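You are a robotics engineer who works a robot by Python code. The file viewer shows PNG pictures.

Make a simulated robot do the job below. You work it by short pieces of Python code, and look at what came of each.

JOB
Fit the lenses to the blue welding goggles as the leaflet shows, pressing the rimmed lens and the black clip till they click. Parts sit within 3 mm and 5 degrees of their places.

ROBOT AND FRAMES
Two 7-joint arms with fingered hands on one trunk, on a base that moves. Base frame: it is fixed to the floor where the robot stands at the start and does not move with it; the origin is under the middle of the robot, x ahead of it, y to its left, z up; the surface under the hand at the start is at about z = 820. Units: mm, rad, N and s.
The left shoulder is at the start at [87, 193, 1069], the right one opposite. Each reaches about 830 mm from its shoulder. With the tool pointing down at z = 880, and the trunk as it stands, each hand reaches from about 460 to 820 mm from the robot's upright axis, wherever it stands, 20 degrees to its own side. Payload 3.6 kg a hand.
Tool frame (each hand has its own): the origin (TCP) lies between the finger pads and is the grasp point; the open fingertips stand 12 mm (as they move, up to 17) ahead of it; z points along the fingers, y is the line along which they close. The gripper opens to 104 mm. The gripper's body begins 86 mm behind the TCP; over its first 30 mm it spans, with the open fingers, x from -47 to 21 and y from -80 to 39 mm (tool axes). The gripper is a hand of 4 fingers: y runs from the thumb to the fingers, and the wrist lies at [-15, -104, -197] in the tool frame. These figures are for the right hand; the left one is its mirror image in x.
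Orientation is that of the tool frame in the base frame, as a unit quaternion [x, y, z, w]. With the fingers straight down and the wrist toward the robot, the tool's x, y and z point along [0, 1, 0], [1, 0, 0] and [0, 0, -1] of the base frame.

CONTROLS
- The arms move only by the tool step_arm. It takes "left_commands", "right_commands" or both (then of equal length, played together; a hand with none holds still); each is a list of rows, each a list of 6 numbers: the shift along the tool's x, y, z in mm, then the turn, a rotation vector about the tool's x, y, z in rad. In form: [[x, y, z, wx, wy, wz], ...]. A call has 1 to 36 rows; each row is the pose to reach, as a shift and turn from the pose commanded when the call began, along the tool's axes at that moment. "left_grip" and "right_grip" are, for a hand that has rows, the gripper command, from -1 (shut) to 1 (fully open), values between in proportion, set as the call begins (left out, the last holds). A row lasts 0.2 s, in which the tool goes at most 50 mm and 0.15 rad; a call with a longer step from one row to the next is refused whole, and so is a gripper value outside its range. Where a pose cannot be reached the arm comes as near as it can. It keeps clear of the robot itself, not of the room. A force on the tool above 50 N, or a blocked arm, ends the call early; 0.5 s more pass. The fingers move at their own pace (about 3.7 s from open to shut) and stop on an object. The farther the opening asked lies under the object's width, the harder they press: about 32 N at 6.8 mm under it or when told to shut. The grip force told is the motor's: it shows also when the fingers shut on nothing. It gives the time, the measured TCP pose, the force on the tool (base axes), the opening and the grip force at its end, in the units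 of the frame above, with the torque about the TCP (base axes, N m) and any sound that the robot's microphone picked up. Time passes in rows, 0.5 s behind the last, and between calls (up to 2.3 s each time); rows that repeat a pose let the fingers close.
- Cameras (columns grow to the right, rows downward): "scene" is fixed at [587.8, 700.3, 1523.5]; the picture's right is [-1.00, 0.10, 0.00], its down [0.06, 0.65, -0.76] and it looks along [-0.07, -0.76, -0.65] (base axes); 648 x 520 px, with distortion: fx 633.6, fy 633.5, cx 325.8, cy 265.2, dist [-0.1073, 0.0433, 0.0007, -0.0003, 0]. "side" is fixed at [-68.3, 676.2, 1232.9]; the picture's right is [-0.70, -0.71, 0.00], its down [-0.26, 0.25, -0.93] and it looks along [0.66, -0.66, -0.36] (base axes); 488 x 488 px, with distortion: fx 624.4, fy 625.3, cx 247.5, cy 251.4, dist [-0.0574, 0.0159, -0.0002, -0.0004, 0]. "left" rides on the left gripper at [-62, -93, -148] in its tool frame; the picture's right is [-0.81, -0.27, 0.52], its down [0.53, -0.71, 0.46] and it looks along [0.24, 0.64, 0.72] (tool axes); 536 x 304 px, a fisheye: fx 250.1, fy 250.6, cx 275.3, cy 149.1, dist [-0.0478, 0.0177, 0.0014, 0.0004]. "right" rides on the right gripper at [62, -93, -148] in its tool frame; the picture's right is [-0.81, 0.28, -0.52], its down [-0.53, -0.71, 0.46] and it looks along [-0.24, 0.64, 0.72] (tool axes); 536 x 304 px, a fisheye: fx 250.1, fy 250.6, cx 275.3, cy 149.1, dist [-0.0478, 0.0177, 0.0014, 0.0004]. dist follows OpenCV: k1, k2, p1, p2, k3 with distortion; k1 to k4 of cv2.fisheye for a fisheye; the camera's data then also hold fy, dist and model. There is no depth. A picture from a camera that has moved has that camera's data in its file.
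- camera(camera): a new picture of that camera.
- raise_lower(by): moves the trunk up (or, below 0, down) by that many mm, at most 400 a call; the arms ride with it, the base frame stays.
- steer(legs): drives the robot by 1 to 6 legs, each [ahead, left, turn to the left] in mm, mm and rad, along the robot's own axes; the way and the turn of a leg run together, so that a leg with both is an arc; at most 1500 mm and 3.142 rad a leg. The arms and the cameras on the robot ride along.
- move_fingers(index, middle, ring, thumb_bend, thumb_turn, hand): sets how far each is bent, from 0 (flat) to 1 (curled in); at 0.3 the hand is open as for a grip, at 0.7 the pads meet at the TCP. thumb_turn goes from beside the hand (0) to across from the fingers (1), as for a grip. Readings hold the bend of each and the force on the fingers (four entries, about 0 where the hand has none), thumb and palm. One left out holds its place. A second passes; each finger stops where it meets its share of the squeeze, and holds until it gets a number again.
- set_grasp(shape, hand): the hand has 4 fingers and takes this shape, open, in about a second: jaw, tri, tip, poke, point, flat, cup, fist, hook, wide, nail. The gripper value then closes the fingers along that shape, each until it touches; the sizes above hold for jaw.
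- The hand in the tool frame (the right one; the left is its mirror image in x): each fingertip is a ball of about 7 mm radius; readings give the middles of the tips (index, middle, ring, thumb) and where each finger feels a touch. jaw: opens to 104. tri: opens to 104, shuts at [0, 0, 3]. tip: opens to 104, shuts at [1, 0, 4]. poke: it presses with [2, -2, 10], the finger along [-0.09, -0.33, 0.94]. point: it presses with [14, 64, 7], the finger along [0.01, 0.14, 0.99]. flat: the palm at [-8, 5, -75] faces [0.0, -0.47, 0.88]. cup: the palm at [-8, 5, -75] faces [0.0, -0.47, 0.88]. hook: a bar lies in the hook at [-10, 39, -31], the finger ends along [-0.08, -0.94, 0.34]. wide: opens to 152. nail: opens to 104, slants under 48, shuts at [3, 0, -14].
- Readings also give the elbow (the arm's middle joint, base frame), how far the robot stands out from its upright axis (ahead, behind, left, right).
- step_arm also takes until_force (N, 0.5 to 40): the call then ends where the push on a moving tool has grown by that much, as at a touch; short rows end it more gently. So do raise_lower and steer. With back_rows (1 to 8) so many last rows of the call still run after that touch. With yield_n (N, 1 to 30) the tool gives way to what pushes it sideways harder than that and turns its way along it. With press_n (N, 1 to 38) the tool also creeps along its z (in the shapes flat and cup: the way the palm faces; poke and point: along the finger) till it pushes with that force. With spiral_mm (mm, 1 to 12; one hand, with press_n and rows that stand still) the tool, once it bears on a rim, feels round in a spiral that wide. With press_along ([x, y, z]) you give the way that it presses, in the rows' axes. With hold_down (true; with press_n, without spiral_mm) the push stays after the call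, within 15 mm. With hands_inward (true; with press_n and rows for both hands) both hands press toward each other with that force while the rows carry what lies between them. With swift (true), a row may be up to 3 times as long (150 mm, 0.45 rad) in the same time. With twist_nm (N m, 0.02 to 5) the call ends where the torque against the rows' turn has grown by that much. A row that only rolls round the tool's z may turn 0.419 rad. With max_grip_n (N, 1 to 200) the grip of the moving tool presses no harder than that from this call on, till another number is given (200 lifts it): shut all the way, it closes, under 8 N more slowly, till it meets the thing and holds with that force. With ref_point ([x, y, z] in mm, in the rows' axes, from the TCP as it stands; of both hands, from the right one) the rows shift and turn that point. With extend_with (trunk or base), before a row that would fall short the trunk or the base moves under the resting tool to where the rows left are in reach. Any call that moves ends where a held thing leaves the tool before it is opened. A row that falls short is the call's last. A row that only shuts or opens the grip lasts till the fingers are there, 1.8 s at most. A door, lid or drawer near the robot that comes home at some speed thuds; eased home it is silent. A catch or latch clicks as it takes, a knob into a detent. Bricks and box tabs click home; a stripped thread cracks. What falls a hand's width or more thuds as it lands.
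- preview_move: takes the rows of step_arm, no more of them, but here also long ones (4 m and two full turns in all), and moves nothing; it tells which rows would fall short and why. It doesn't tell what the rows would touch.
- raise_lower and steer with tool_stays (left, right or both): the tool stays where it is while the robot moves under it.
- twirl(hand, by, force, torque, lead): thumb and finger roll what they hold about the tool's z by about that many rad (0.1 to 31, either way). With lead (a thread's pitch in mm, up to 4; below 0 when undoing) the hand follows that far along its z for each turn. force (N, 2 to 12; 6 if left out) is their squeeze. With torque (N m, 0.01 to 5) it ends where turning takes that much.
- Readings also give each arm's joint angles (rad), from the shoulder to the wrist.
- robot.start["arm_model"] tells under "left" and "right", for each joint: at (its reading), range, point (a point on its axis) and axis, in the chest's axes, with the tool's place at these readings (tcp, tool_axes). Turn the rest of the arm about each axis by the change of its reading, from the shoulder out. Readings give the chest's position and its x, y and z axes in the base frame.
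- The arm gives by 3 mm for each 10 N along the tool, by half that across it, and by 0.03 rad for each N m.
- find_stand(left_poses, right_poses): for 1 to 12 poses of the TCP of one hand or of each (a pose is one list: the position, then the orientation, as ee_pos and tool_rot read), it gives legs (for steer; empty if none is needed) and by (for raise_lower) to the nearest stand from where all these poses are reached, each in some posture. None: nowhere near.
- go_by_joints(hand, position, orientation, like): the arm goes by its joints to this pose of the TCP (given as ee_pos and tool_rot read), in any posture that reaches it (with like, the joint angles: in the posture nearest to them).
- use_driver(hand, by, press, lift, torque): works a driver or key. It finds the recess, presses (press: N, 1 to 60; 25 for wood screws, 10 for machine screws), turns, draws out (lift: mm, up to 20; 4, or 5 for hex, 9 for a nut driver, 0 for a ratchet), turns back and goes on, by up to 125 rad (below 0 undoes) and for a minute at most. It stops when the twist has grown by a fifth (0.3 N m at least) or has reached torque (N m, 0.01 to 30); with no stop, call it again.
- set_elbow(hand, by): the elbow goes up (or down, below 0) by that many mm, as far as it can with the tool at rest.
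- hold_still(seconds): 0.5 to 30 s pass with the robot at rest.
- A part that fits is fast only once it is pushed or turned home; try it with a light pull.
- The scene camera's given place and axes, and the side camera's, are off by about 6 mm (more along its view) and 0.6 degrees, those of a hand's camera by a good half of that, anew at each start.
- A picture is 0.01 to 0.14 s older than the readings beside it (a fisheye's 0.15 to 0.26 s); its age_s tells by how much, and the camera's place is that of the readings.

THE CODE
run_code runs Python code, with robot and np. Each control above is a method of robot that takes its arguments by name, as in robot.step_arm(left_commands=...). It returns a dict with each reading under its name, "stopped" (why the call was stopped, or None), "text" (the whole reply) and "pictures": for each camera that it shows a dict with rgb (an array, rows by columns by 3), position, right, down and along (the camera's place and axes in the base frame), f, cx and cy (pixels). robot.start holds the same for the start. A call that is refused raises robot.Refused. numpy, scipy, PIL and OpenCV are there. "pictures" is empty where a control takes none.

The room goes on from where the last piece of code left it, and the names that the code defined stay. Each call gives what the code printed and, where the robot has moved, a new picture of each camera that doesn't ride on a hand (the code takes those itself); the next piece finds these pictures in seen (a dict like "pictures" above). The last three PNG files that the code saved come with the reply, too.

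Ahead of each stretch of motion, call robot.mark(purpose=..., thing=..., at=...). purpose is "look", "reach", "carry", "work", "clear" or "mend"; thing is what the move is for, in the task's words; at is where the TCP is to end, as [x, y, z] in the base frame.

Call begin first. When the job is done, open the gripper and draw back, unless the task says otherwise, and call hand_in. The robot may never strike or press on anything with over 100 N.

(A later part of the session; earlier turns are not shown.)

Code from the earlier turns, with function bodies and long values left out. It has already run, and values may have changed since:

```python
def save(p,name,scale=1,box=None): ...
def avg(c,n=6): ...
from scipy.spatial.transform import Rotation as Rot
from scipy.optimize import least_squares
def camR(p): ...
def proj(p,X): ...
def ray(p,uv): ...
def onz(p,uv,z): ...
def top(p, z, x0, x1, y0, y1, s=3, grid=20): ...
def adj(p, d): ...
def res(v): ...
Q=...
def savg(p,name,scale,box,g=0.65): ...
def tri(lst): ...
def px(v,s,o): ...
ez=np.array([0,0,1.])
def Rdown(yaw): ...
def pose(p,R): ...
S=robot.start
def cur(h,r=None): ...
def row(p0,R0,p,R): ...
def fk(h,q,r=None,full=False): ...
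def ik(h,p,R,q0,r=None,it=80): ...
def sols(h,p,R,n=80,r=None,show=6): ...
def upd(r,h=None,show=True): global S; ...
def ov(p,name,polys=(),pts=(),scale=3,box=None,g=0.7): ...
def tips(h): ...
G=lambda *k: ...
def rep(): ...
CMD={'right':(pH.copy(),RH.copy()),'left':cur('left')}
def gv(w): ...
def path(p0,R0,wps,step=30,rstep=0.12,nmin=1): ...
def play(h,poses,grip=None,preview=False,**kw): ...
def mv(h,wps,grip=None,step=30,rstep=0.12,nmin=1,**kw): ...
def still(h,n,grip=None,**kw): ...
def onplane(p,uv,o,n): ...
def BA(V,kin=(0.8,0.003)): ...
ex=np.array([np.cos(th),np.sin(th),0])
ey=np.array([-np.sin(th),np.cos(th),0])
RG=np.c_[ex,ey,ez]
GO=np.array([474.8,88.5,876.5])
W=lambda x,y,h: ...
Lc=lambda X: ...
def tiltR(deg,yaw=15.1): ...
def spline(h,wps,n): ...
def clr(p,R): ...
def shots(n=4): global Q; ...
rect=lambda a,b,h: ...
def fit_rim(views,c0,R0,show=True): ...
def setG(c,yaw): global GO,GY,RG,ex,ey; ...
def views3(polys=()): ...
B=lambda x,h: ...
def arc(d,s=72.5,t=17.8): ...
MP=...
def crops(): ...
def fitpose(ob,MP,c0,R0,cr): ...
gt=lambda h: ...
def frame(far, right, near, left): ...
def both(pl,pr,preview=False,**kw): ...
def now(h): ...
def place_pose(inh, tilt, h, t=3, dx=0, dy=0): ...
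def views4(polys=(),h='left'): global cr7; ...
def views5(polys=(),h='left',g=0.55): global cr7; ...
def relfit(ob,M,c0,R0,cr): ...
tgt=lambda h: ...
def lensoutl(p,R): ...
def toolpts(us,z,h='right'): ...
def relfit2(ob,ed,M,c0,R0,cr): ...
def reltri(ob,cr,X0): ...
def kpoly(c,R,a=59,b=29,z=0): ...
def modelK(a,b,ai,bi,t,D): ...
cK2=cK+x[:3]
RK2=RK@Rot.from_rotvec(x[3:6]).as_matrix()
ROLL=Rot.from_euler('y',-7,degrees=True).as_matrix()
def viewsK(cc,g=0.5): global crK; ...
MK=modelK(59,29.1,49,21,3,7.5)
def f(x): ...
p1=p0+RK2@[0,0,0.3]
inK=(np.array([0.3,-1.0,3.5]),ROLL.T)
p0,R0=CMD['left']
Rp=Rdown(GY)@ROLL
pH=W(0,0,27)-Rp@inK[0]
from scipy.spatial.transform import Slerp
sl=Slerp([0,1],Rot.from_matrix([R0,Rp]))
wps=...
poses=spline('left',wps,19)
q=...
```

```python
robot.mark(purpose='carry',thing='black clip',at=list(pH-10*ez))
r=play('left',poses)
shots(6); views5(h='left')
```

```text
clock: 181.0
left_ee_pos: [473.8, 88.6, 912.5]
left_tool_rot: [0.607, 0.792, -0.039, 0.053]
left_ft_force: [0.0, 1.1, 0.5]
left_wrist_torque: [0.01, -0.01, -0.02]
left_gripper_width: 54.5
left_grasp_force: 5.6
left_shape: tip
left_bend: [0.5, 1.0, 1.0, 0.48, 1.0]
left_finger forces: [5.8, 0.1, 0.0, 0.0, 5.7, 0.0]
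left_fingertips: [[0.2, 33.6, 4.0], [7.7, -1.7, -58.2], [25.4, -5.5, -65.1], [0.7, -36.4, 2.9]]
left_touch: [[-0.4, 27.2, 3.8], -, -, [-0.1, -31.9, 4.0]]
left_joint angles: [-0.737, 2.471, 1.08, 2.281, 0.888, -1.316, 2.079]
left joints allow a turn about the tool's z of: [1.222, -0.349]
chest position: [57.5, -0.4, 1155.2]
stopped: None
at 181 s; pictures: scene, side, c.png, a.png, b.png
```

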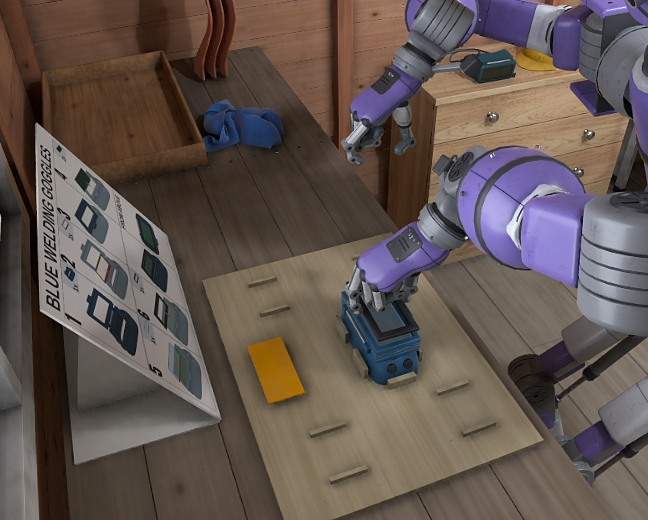

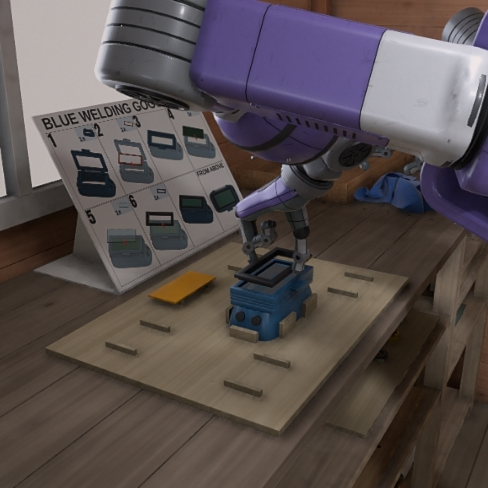

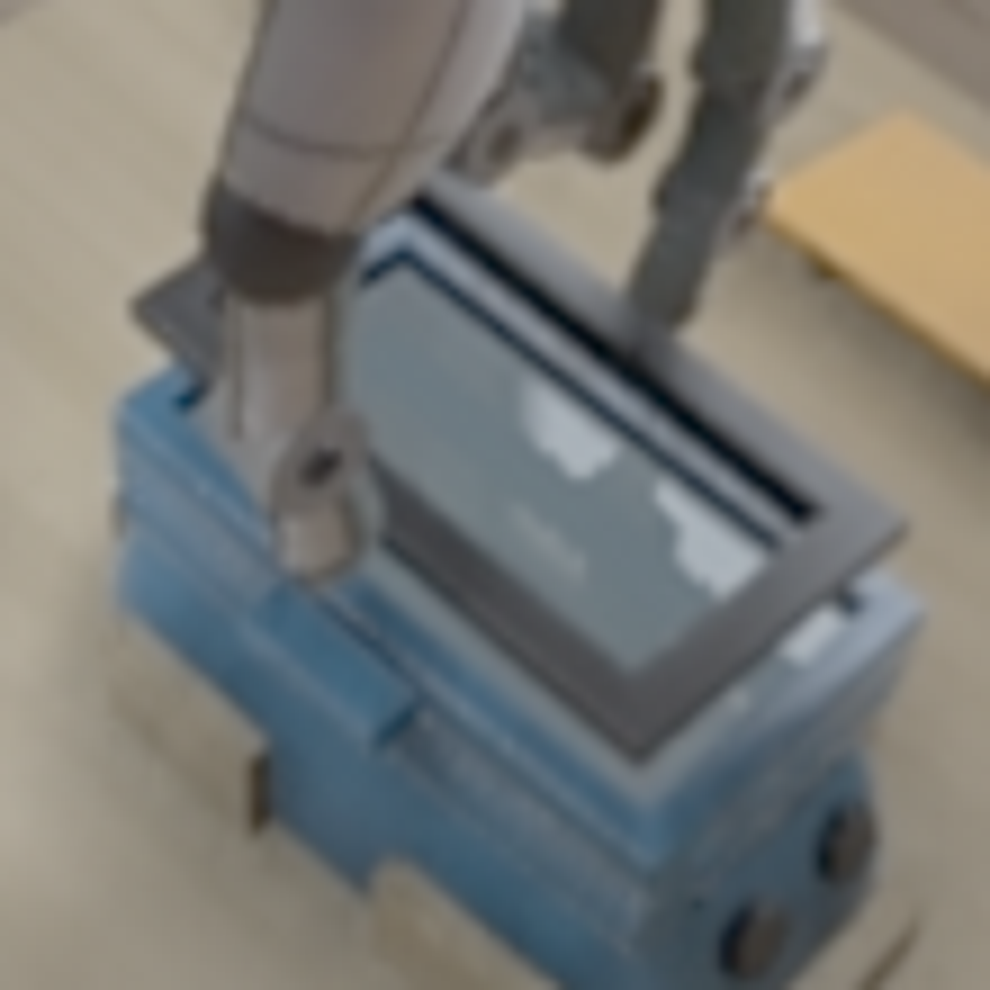

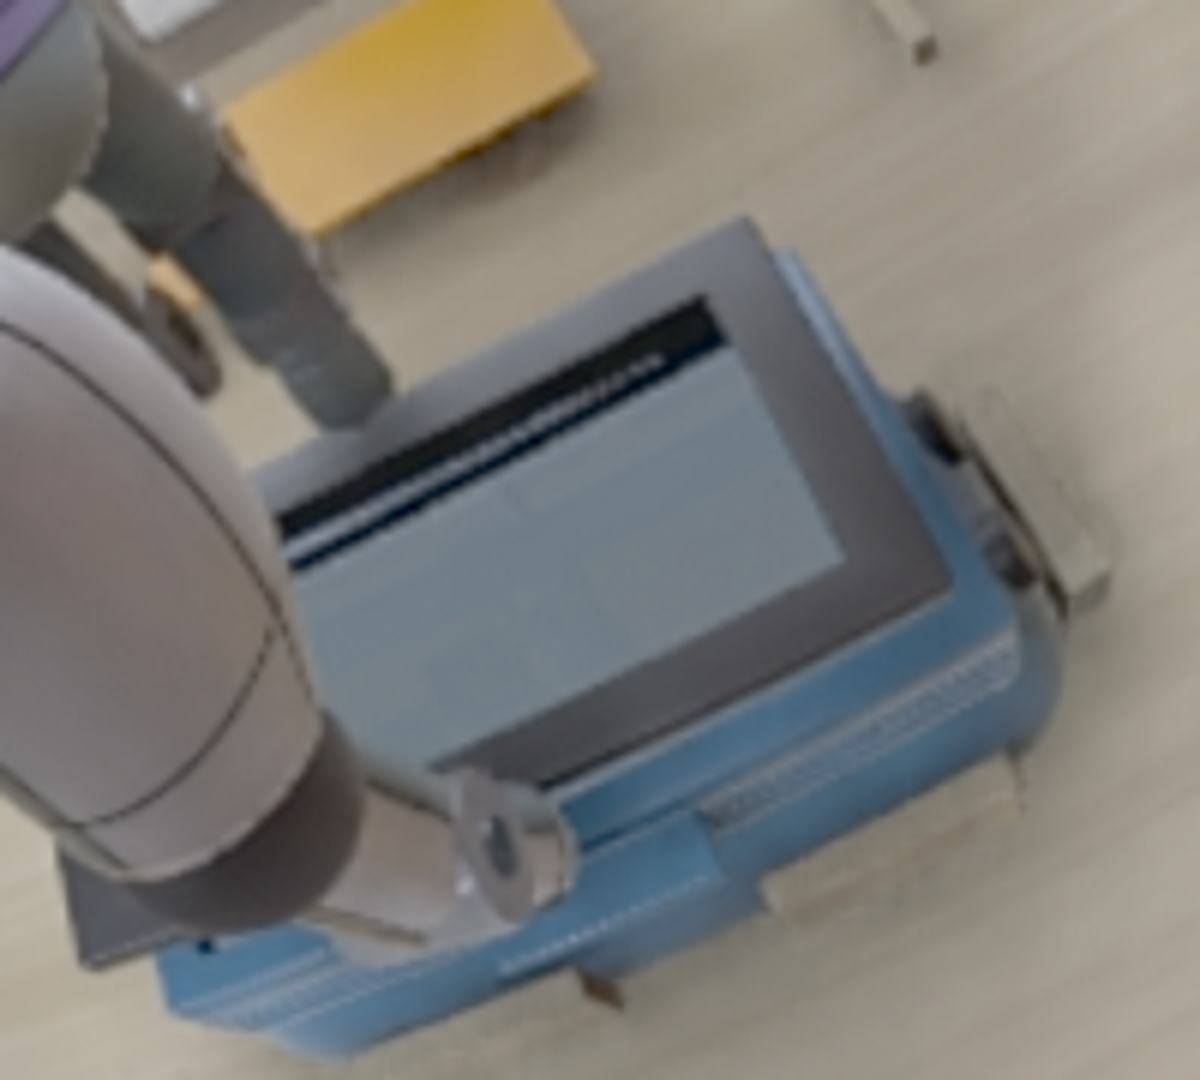

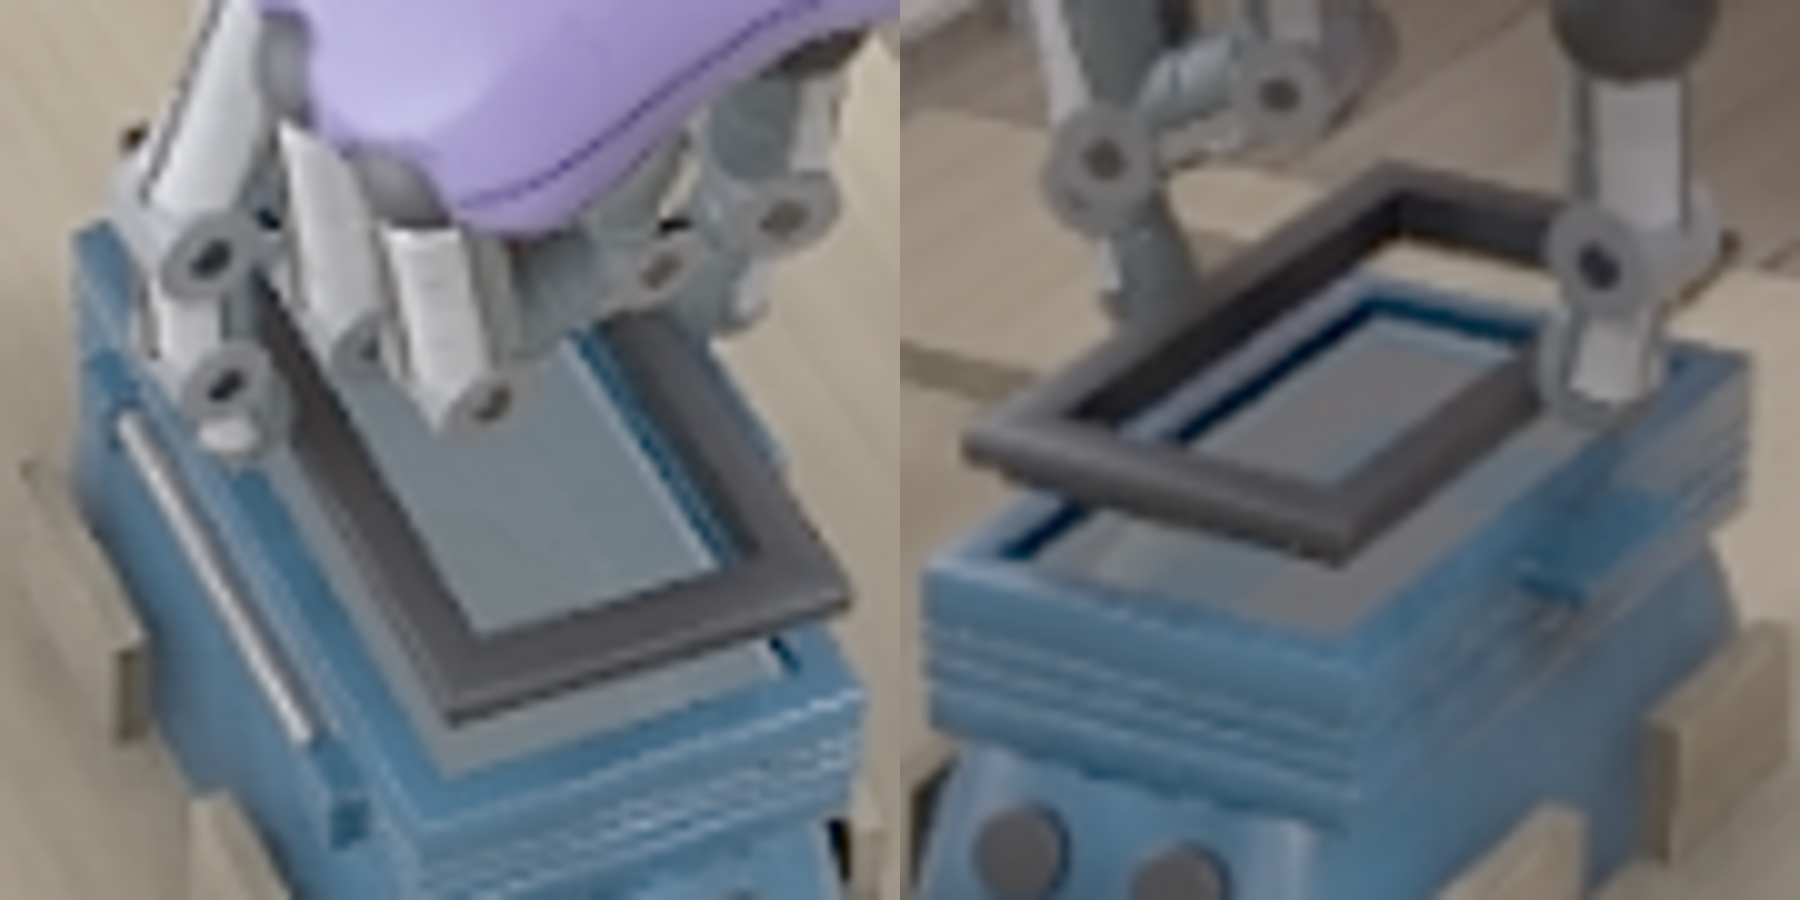

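```python
SEAT={'right':{'oFR':(928,610),'oNR':(652,872),'oNL':(115,413),'iFL':(406,246),'iNL':(172,408),'iFR':(866,603),'iNR':(650,805)},
'scene':{'iFL':(445,778),'iNL':(800,668),'oFR':(75,233),'oFL':(420,828),'oNL':(862,690)},
'side':{'iFL':(990,557),'iNL':(1333,635),'iFR':(1370,293),'oNR':(1755,355),'oFL':(918,568)},'left':{}}
def kfit(o,c0,R0):
    ob={c:{**SEAT[c],**o[c]} for c in o}
    c,R,sy=relfit(ob,MK,c0,R0,cr7); Rs=Rot.from_euler('z',-sy,degrees=True).as_matrix()
    print('centre',Rs@Lc(c))
    for k in ['K1','K2','K3','K4']: print(k,Rs@Lc(c+R@np.array(MK[k],float)))
    dR=Rdown(GY+sy)@R.T; print('turn needed (local, deg)',np.degrees(RG.T@Rot.from_matrix(dR).as_rotvec()))
    return c,R,sy,dR
o={'right':{'K2':(911,521),'K3':(638,757),'K4':(128,305),'k2':(821,514),'k3':(629,678),'k1':(420,192)},
'left':{'K2':(743,214),'K3':(956,578),'K4':(80,962),'k2':(704,292),'k3':(846,560),'oFR':(793,245),'oNR':(1020,628),'oNL':(168,1015),'iNL':(203,957)},
'scene':{'K1':(449,715),'K4':(857,593),'k1':(483,640),'k4':(762,555)},
'side':{'K1':(958,435),'K2':(1392,155),'K4':(1345,533),'k1':(1052,417),'k2':(1398,193),'k4':(1328,488)}}
c4,R4,sy,dR=kfit(o,W(0,0,30),Rdown(GY))
print(CMD['left'][0],cur('left')[0],now('left')[0],np.degrees(RG.T@Rot.from_matrix(CMD['left'][1]@cur('left')[1].T).as_rotvec()))
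print(r['text'])
```

```text
rms px 0.6114778999511924 seat yaw 0.4227881757915824 {'right': array([-0.6,  0.6,  0.6]), 'left': array([ 2.7,  2. , -1.3]), 'scene': array([ 0.2,  0. , -0.7]), 'side': array([ 1.2, -0.2, -0.2])}
centre [-1.375  2.565 32.332]
K1 [28.793 61.025 32.12 ]
K2 [ 26.644 -56.951  33.1  ]
K3 [-31.544 -55.896  32.543]
K4 [-29.395  62.08   31.563]
turn needed (local, deg) [0.477 0.548 1.041]
[475.732  88.885 907.01 ] [473.8  88.6 912.5] [472.911  88.482 911.684] [0.544 0.147 0.025]
clock: 181.0
left_ee_pos: [473.8, 88.6, 912.5]
left_tool_rot: [0.607, 0.792, -0.039, 0.053]
left_ft_force: [0.0, 1.1, 0.5]
left_wrist_torque: [0.01, -0.01, -0.02]
left_gripper_width: 54.5
left_grasp_force: 5.6
left_shape: tip
left_bend: [0.5, 1.0, 1.0, 0.48, 1.0]
left_finger forces: [5.8, 0.1, 0.0, 0.0, 5.7, 0.0]
left_fingertips: [[0.2, 33.6, 4.0], [7.7, -1.7, -58.2], [25.4, -5.5, -65.1], [0.7, -36.4, 2.9]]
left_touch: [[-0.4, 27.2, 3.8], -, -, [-0.1, -31.9, 4.0]]
left_joint angles: [-0.737, 2.471, 1.08, 2.281, 0.888, -1.316, 2.079]
left_elbow: [327.8, 365.2, 1213.9]
right_ee_pos: [445.0, -131.4, 1000.2]
right_tool_rot: [0.575, 0.818, 0.003, 0.0]
right_ft_force: [0.2, -0.7, 1.2]
right_wrist_torque: [0.04, -0.03, -0.02]
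right_gripper_width: 53.0
right_grasp_force: 0.1
right_shape: nail
right_bend: [0.56, 0.93, 0.95, 0.38, 1.0]
right_finger forces: [0.0, 0.0, 0.1, 0.0, 0.0, 0.1]
right_fingertips: [[0.0, 34.3, -10.9], [-9.0, -1.9, -47.1], [-24.6, -7.1, -57.3], [0.6, -34.3, -10.4]]
right_joint angles: [1.93, 1.028, -1.176, 2.365, 1.164, -1.433, 0.96]
right_elbow: [259.2, -446.7, 1124.9]
left joints allow a turn about the tool's z of: [1.222, -0.349]
trunk travel left (down, up): [-378.0, 158.0]
robot x, y, heading: [-1.8, -2.6, -0.005]
stands out: [528.0, 265.0, 439.0, 515.0]
chest position: [57.5, -0.4, 1155.2]
chest axes: [[0.8672, 0.0, -0.498], [0.0, 1.0, 0.0], [0.498, 0.0, 0.8672]]
at 181 s; pictures: none, as the robot has not moved
```

```python
p0,R0=CMD['left']
p1=p0+1.0*ex-2.5*ey-6*ez; R1=dR@R0
r=mv('left',[(p1,R1)],step=2.5)
shots(6); views5(h='left')
```

```text
clock: 182.1
left_ee_pos: [473.1, 85.6, 907.0]
left_tool_rot: [0.597, 0.8, -0.039, 0.044]
left_ft_force: [-0.2, 0.7, 0.3]
left_wrist_torque: [0.05, 0.0, -0.02]
left_gripper_width: 54.5
left_grasp_force: 6.5
left_shape: tip
left_bend: [0.5, 1.0, 1.0, 0.48, 1.0]
left_finger forces: [5.7, 0.0, 0.0, 0.0, 5.7, 0.0]
left_fingertips: [[0.2, 33.6, 4.0], [7.7, -1.7, -58.2], [25.4, -5.5, -65.1], [0.7, -36.4, 2.9]]
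left_touch: [[-0.9, 27.9, 4.7], -, -, [0.1, -30.1, 4.7]]
left_joint angles: [-0.749, 2.499, 1.079, 2.258, 0.904, -1.33, 2.094]
left joints allow a turn about the tool's z of: [1.222, -0.349]
chest position: [57.5, -0.5, 1155.2]
stopped: None
at 182 s; pictures: scene, side, c.png, a.png, b.png
```

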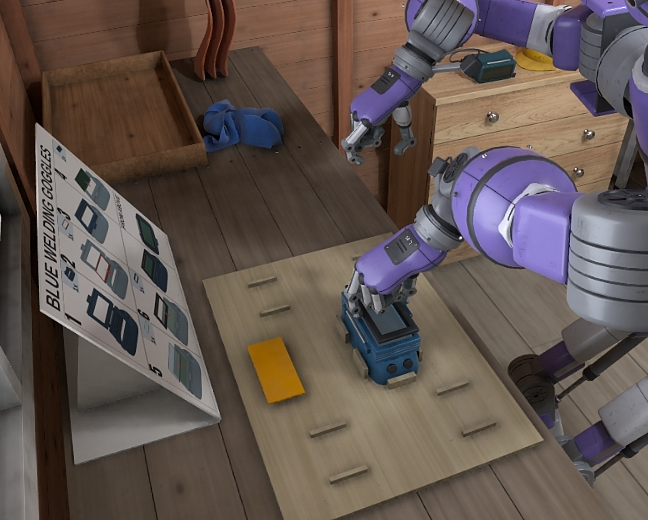

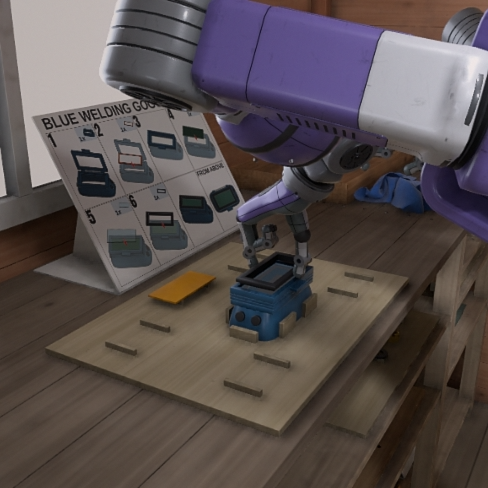

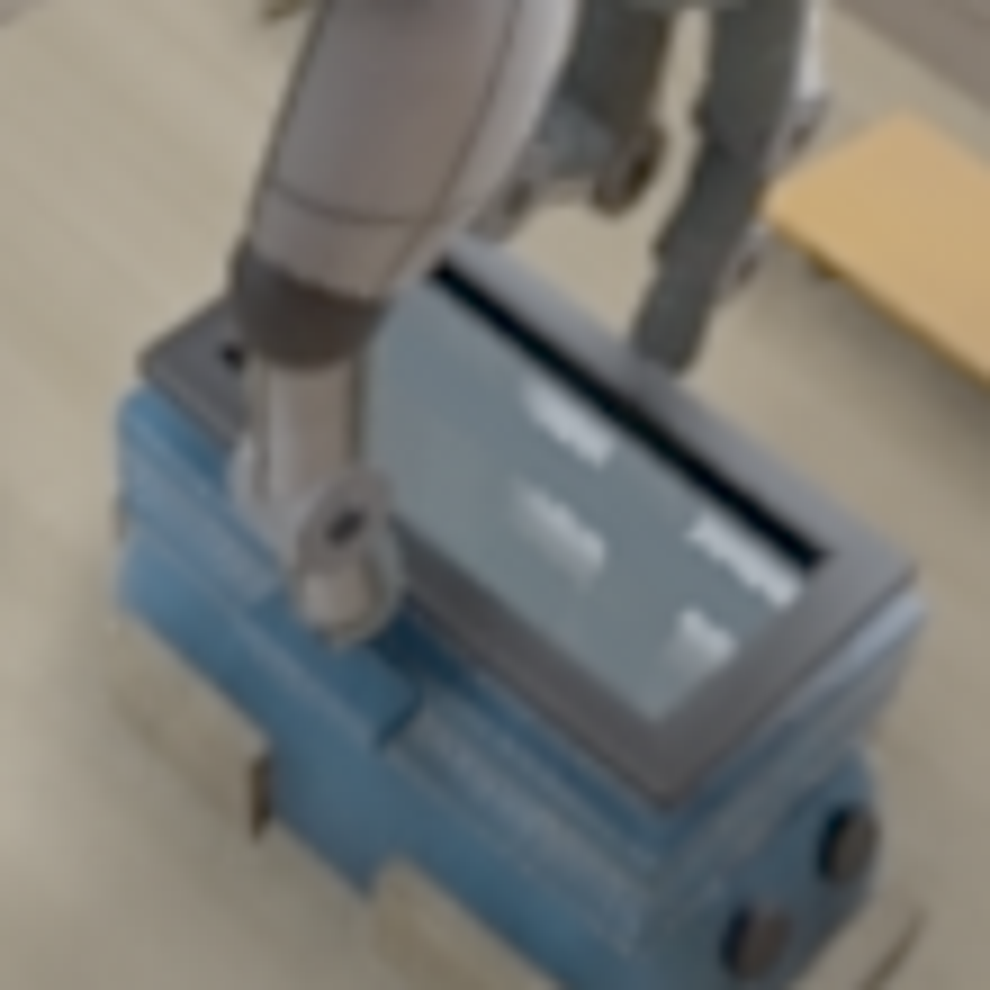

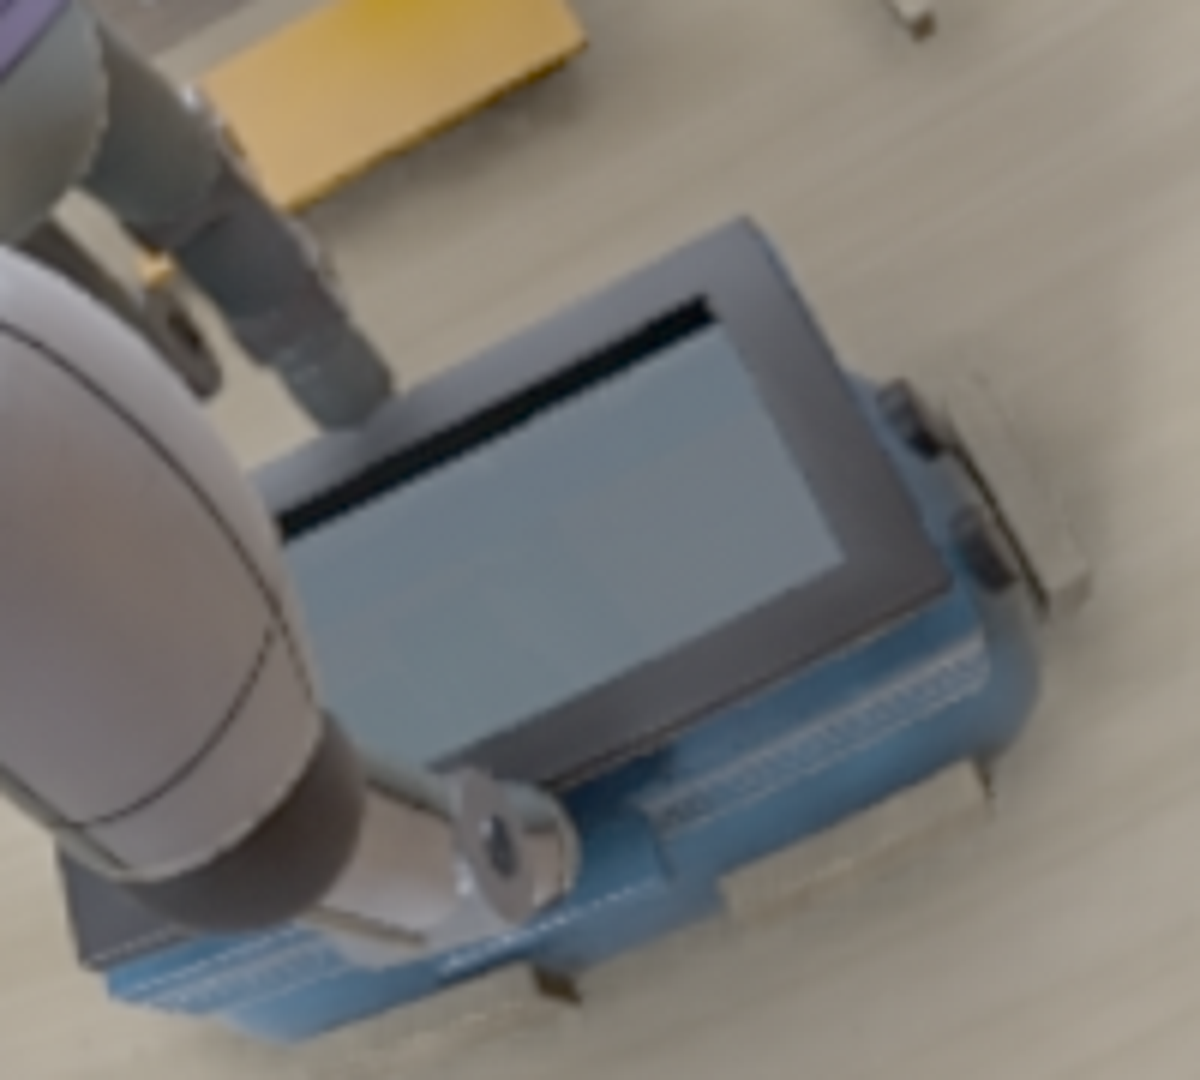

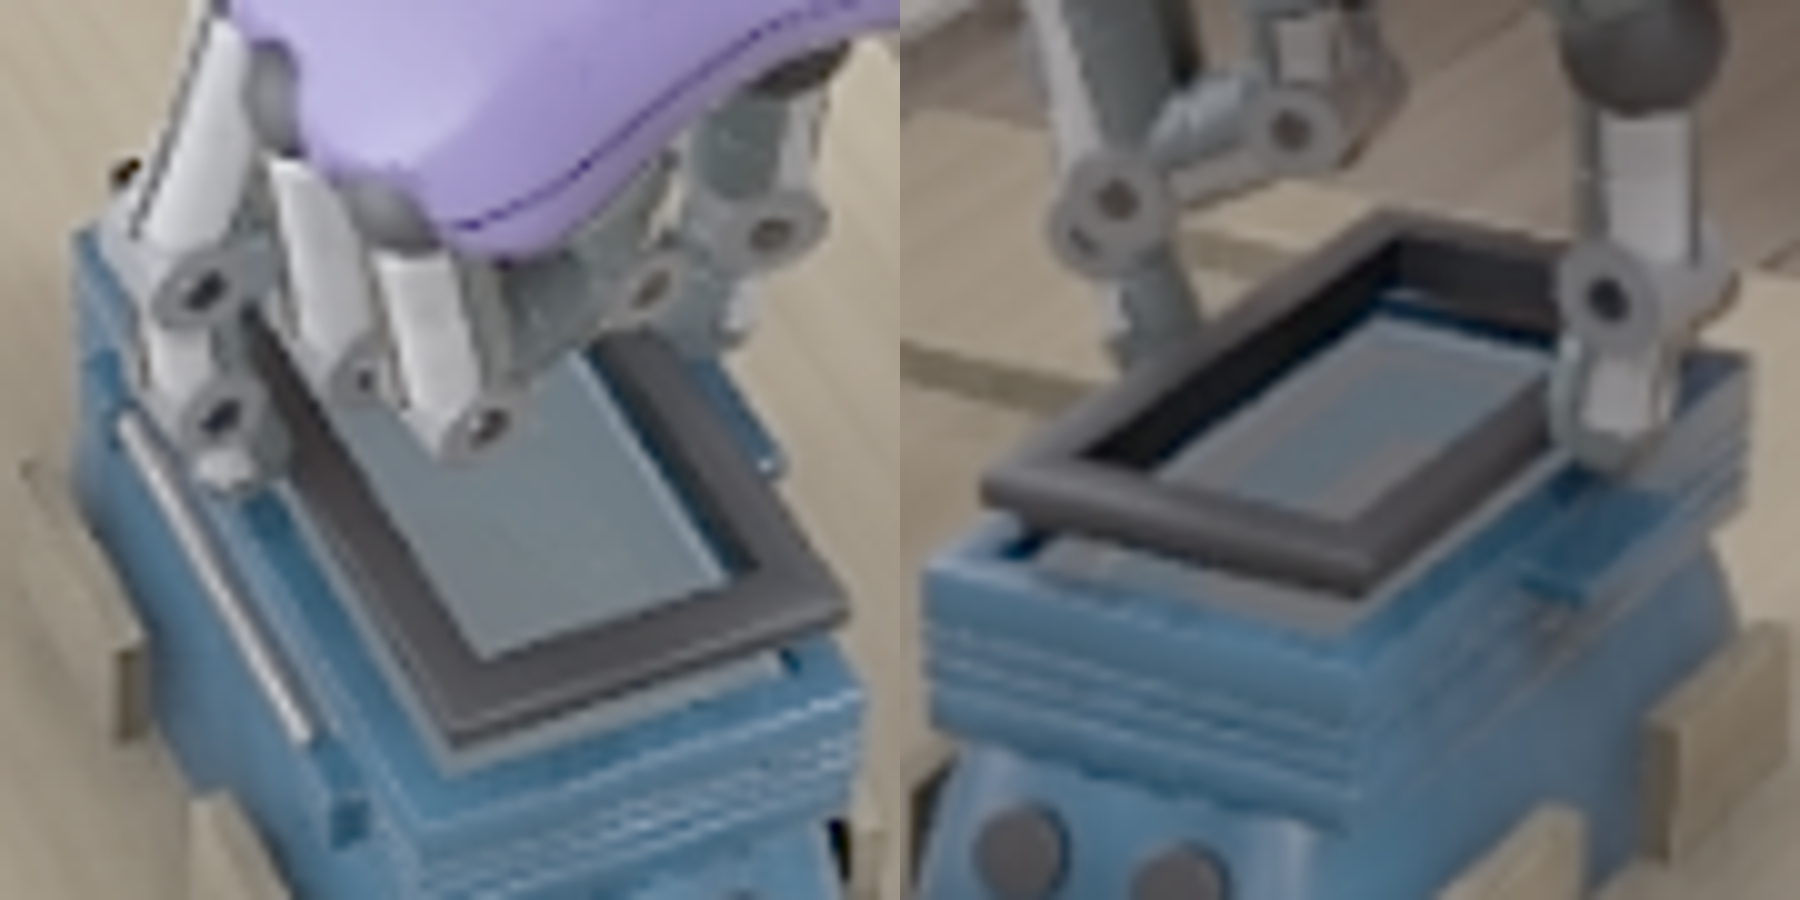

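```python
o={'right':{'K2':(919,566),'K3':(668,803),'K4':(135,360),'k2':(831,555),'k3':(654,723),'k1':(442,255),'k4':(218,352)},
'left':{'K2':(743,214),'K3':(956,578),'K4':(80,962),'k2':(704,292),'k3':(846,560),'oNR':(982,627),'oNL':(110,1000)},
'scene':{'K1':(451,740),'K4':(853,608),'k1':(482,663),'k4':(759,567)},
'side':{'K1':(975,478),'K2':(1388,203),'K4':(1366,568),'k1':(1072,457),'k2':(1398,238),'k4':(1348,522)}}
c5,R5,sy,dR=kfit(o,c4,R4)
print(CMD['left'][0],cur('left')[0],now('left')[0])
p0,R0=CMD['left']
play('left',path(p0,R0,[(p0-12*ez,R0),(p0+2*ez,Rdown(GY)),(p0-12*ez,Rdown(GY))],4,0.05),preview=True)
```

```text
rms px 0.636025149890143 seat yaw 0.1394686380536014 {'right': array([-1.2,  0.4,  0.9]), 'left': array([ 3.1,  0.7, -1.4]), 'scene': array([ 0.6, -0.4, -0.7]), 'side': array([ 0.7, -0.2, -0.3])}
centre [-1.545 -1.591 24.726]
K1 [27.15  57.605 24.208]
K2 [ 27.954 -60.392  24.459]
K3 [-30.24  -60.787  25.245]
K4 [-31.043  57.21   24.993]
turn needed (local, deg) [ 0.127 -0.773 -0.389]
[477.349  86.732 901.01 ] [473.1  85.6 907. ] [473.137  85.492 904.702]
every row is in reach
left fingertips at the last pose, as now bent (base frame): [[507.0, 93.0, 889.0], [471.0, 92.0, 952.0], [464.0, 108.0, 958.0], [439.0, 75.0, 890.0]]
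at 182 s; pictures: scene, side
```

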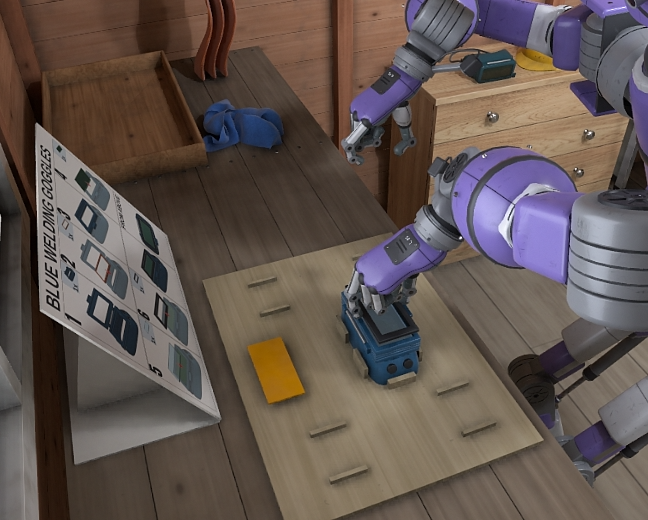

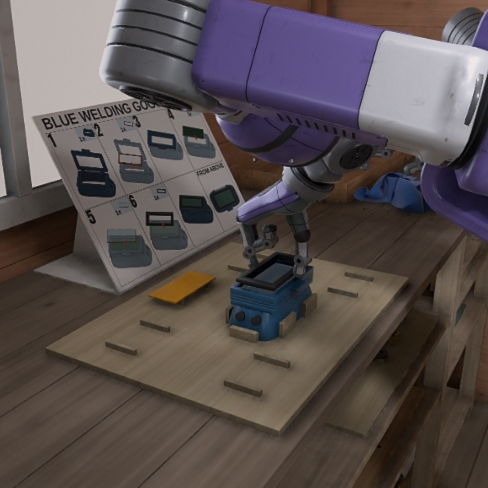

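```python
p0,R0=CMD['left']
p1=p0+1.5*ex+1.4*ey-3*ez; R1=Rot.from_rotvec(0.5*Rot.from_matrix(dR).as_rotvec()).as_matrix()@R0
r=mv('left',[(p1,R1)],step=1.5)
shots(6); views5(h='left')
```

```text
clock: 182.8
left_ee_pos: [474.6, 87.0, 903.6]
left_tool_rot: [0.598, 0.799, -0.037, 0.048]
left_ft_force: [-0.2, 0.0, 0.3]
left_wrist_torque: [0.02, -0.02, -0.01]
left_gripper_width: 53.7
left_grasp_force: 6.7
left_shape: tip
left_bend: [0.5, 1.0, 1.0, 0.49, 1.0]
left_finger forces: [6.2, 0.0, 0.1, 0.0, 6.1, 0.0]
left_fingertips: [[0.2, 33.6, 4.0], [7.7, -1.7, -58.2], [24.3, -3.6, -66.1], [0.0, -35.4, 3.0]]
left_touch: [[-0.1, 27.8, 4.5], -, -, [-0.3, -30.9, 4.3]]
left_joint angles: [-0.756, 2.498, 1.072, 2.258, 0.883, -1.328, 2.101]
left joints allow a turn about the tool's z of: [1.222, -0.349]
chest position: [57.5, -0.3, 1155.2]
stopped: None
at 183 s; pictures: scene, side, c.png, a.png, b.png
```

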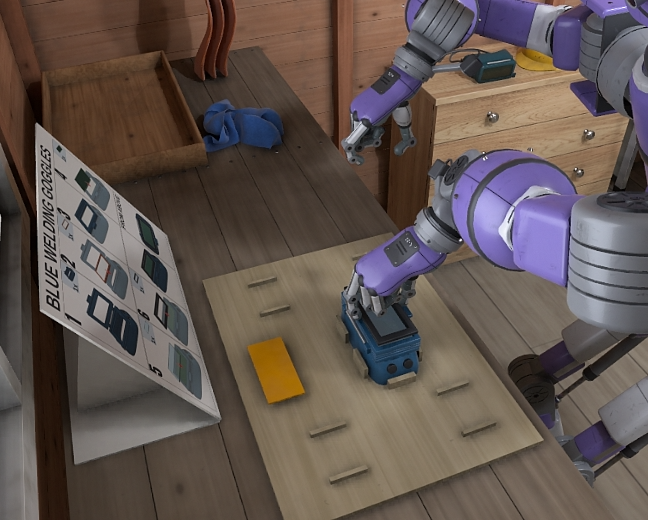

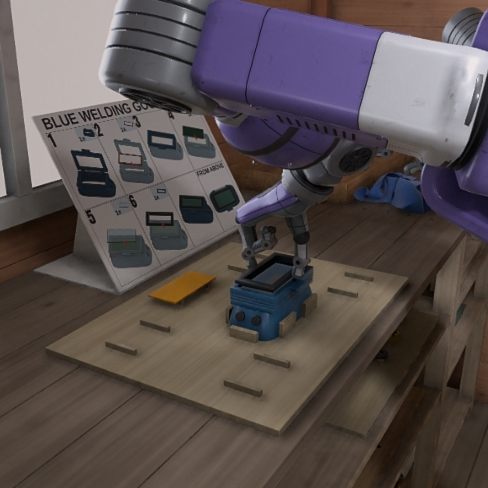

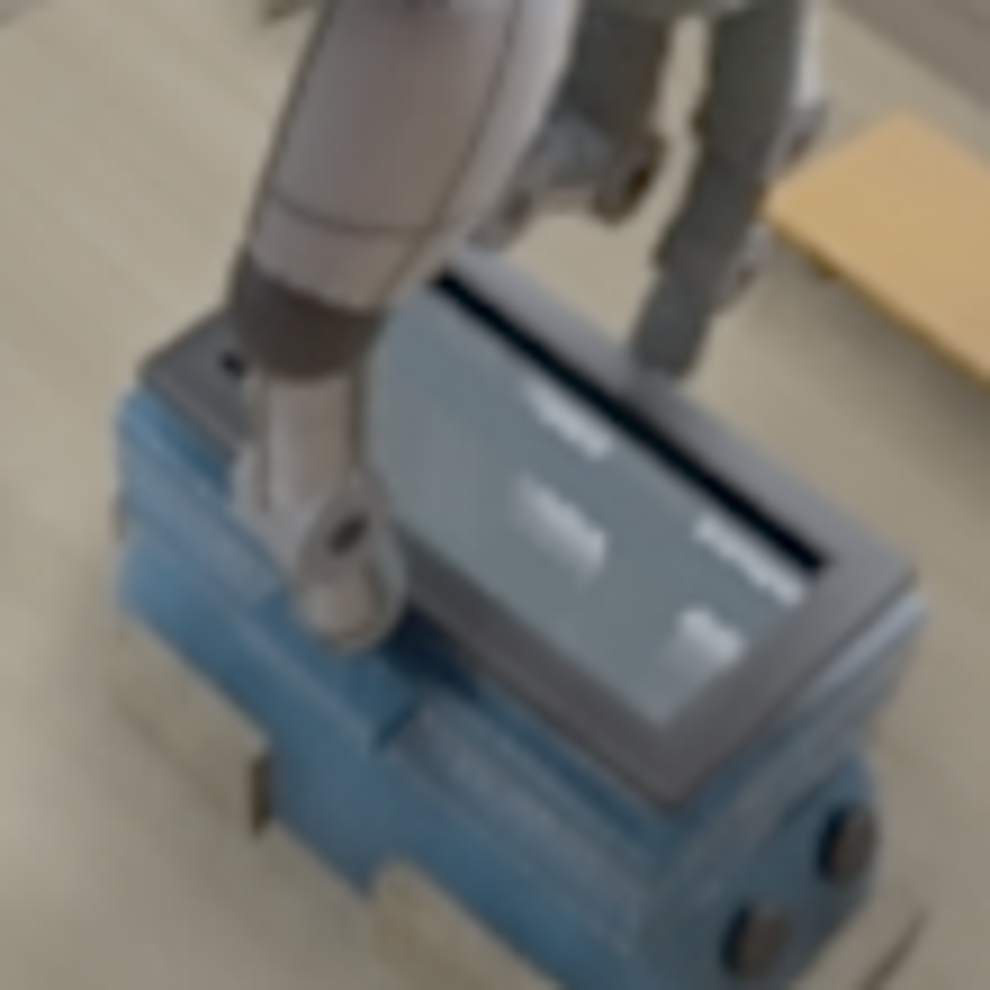

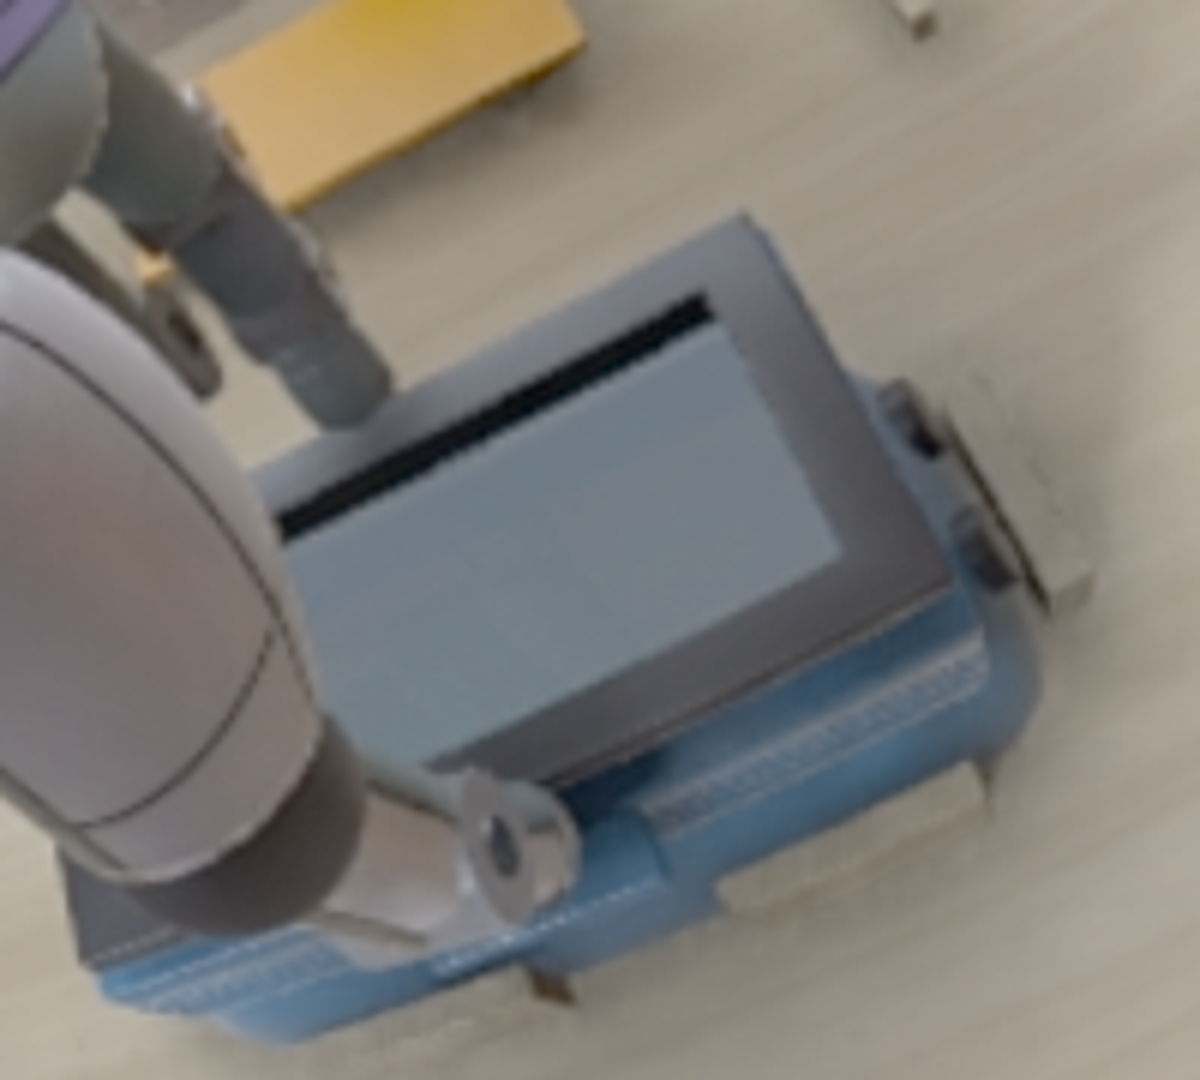

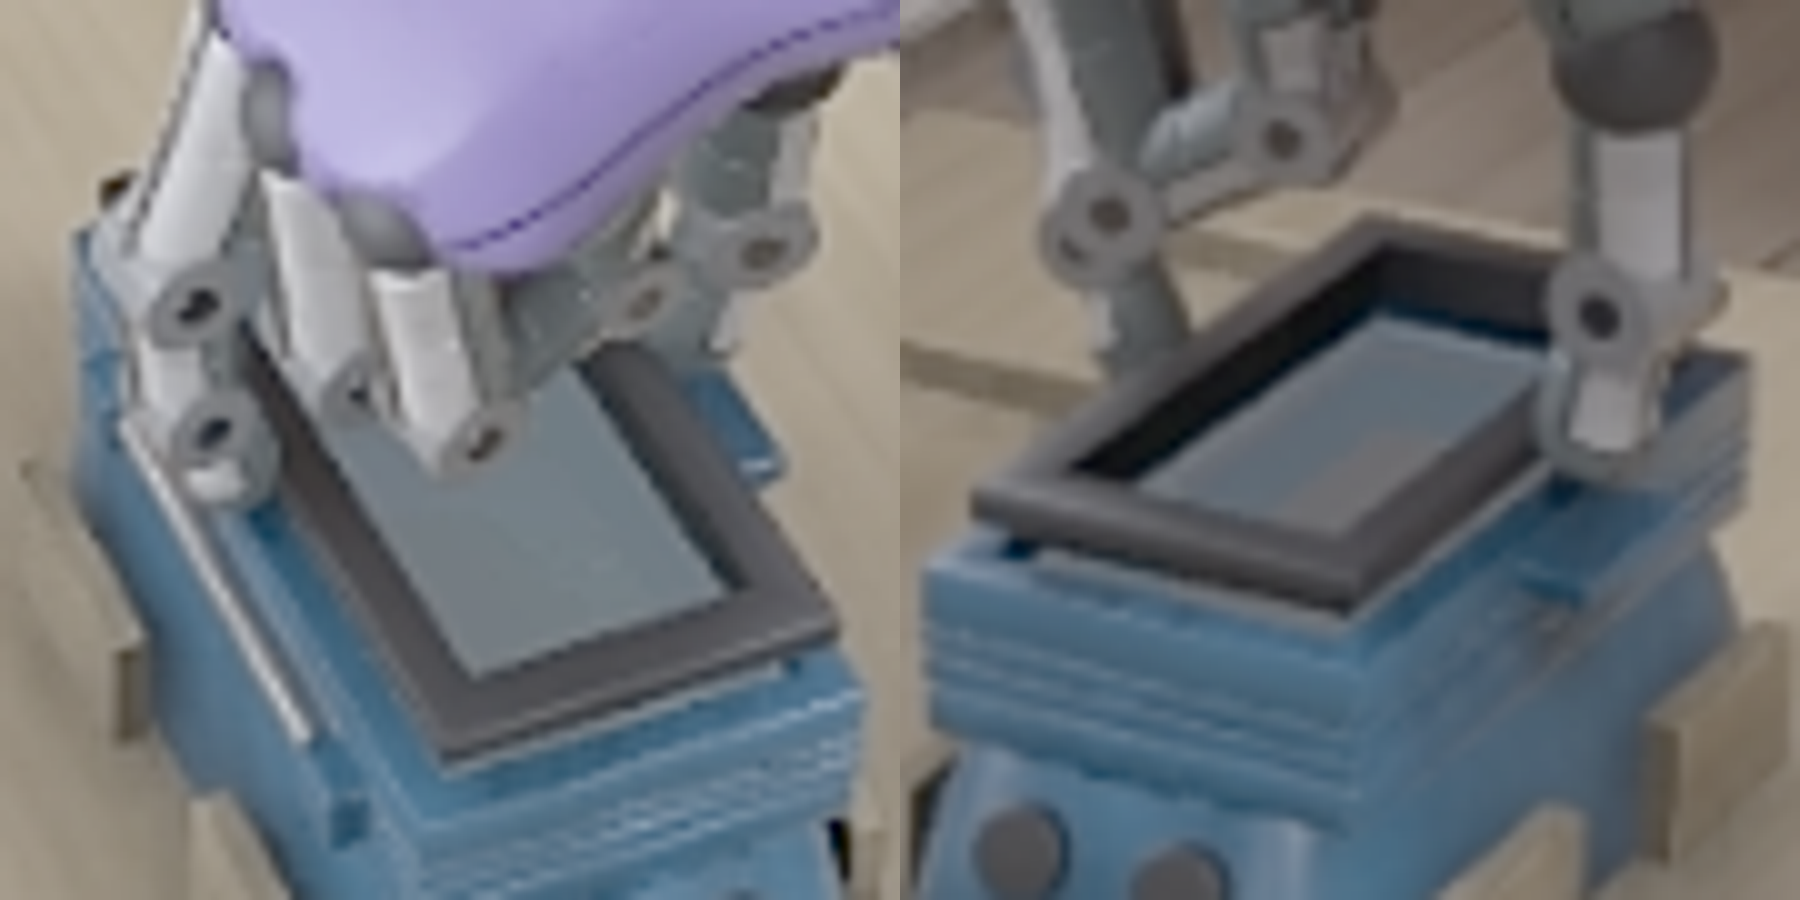

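```python
o={'right':{'K2':(921,570),'K3':(672,807),'K4':(135,370),'k2':(833,561),'k3':(657,729),'k1':(442,265),'k4':(217,361)},
'left':{'K2':(743,210),'K3':(954,574),'K4':(80,962),'k2':(704,288),'k3':(843,555),'oNR':(982,629),'oNL':(102,1001)},
'scene':{'K1':(442,753),'K4':(843,624),'k1':(473,678),'k4':(749,583)},
'side':{'K1':(966,491),'K2':(1372,210),'K4':(1357,587),'k1':(1060,468),'k2':(1383,247),'k4':(1338,541)}}
c6,R6,sy,dR=kfit(o,c5,R5)
```

```text
rms px 0.6061640328189828 seat yaw 0.11187895802370877 {'right': array([-0.7,  0.6,  0.5]), 'left': array([ 1.4, -0.7, -0.9]), 'scene': array([ 0.5, -0.4, -0.7]), 'side': array([ 0.5, -0.4, -0.3])}
centre [-0.302 -1.493 22.483]
K1 [28.176 57.808 22.012]
K2 [ 29.416 -60.183  22.783]
K3 [-28.781 -60.793  22.954]
K4 [-30.021  57.198  22.184]
turn needed (local, deg) [ 0.376 -0.166 -0.602]
at 183 s; pictures: none, as the robot has not moved
```

```python
def kfit2(o,c0,R0,show=False):
    ob={c:{**SEAT[c],**o[c]} for c in o}; cs=list(ob); n=3*len(cs)
    d0=np.array([59,29.1,49,21,32,61.5,25.8,54.4])
    def f(x,pr=False):
        d=d0+x[7+n:]; M=modelK(*d[:4],3,7.5); r=[]
        Rg=RG@Rot.from_rotvec([0,0,x[6]]).as_matrix();Rl=R0@Rot.from_rotvec(x[3:6]).as_matrix()
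        for i,c in enumerate(cs):
            q=dict(Q[c]);q['position']=q['position']+x[7+3*i:10+3*i]
            for k,u in ob[c].items():
                if k in MP:
                    s_=np.sign(MP[k][:2]); X=GO+Rg@np.r_[s_*(d[4:6] if k[0]=='o' else d[6:8]),12]
                else: X=c0+x[:3]+Rl@np.array(M[k],float)
                e=proj(q,X)-px(u,*cr7[c]); r+=list(e/0.4)
                if pr and np.abs(e).max()>0.7: print(c,k,e)
        return np.r_[r,x[7:7+n]/2,x[6]/0.01,x[7+n:]/1]
    s=least_squares(f,np.zeros(15+n),x_scale='jac',loss='soft_l1');x=s.x
    if show: f(x,True)
    sy=np.degrees(x[6]);c=c0+x[:3];R=R0@Rot.from_rotvec(x[3:6]).as_matrix();Rs=Rot.from_euler('z',-sy,degrees=True).as_matrix()
    dR=Rdown(GY+sy)@R.T
    print('rms',np.sqrt(np.mean(s.fun**2))*.4,'dims',d0+x[7+n:],'sy',sy); print('centre',Rs@Lc(c),'turn needed',np.degrees(RG.T@Rot.from_matrix(dR).as_rotvec()))
    print('corner h',[round(Lc(c+R@np.array(MK[k]))[2],1) for k in ['K1','K2','K3','K4']])
    return c,R,sy,dR
c6,R6,sy,dR=kfit2(o,c5,R5,True)
```

```text
right k1 [-3.407 -2.745]
right k4 [0.213 1.268]
side k1 [-0.195  0.915]
rms 0.5156373418105816 dims [58.848 29.379 48.567 20.981 33.083 61.494 26.019 54.508] sy 0.11464055923024873
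centre [-0.632 -1.363 22.234] turn needed [ 0.068  0.126 -0.634]
corner h [np.float64(22.2), np.float64(22.4), np.float64(22.2), np.float64(22.1)]
at 183 s; pictures: none, as the robot has not moved
```

```python
p0,R0=CMD['left']
p1=p0+0.5*ex+1.3*ey-1*ez; R1=Rot.from_euler('z',-0.55,degrees=True).as_matrix()@R0
r=mv('left',[(p1,R1),(p1-6*ez,R1)],step=1.0,until_force=3)
print(p1-6*ez)
shots(6); views5(h='left')
```

```text
clock: 184.6
left_ee_pos: [476.5, 88.2, 900.6]
left_tool_rot: [0.601, 0.797, -0.037, 0.048]
left_ft_force: [-1.5, 0.2, 2.2]
left_wrist_torque: [-0.01, -0.03, 0.02]
left_gripper_width: 53.8
left_grasp_force: 6.3
left_shape: tip
left_bend: [0.5, 1.0, 1.0, 0.49, 1.0]
left_finger forces: [6.2, 0.0, 0.1, 0.0, 6.1, 0.1]
left_fingertips: [[0.2, 33.6, 4.0], [7.7, -1.7, -58.2], [24.3, -3.6, -66.1], [-0.2, -37.2, 2.7]]
left_touch: [[0.7, 28.5, 4.0], -, -, [0.1, -31.1, 4.2]]
left_joint angles: [-0.759, 2.492, 1.063, 2.255, 0.871, -1.316, 2.093]
left joints allow a turn about the tool's z of: [1.222, -0.349]
chest position: [57.3, -0.4, 1155.2]
stopped in row 6 (left hand): the force on the tool changed by as much as was asked; the commanded pose now lies on the row's line, as far along as the tool got
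stopped: stopped in row 6 (left hand): the force on the tool changed by as much as was asked; the commanded pose now lies on the row's line, as far along as the tool got
[478.576  89.859 891.01 ]
at 185 s; pictures: scene, side, c.png, a.png, b.png
```

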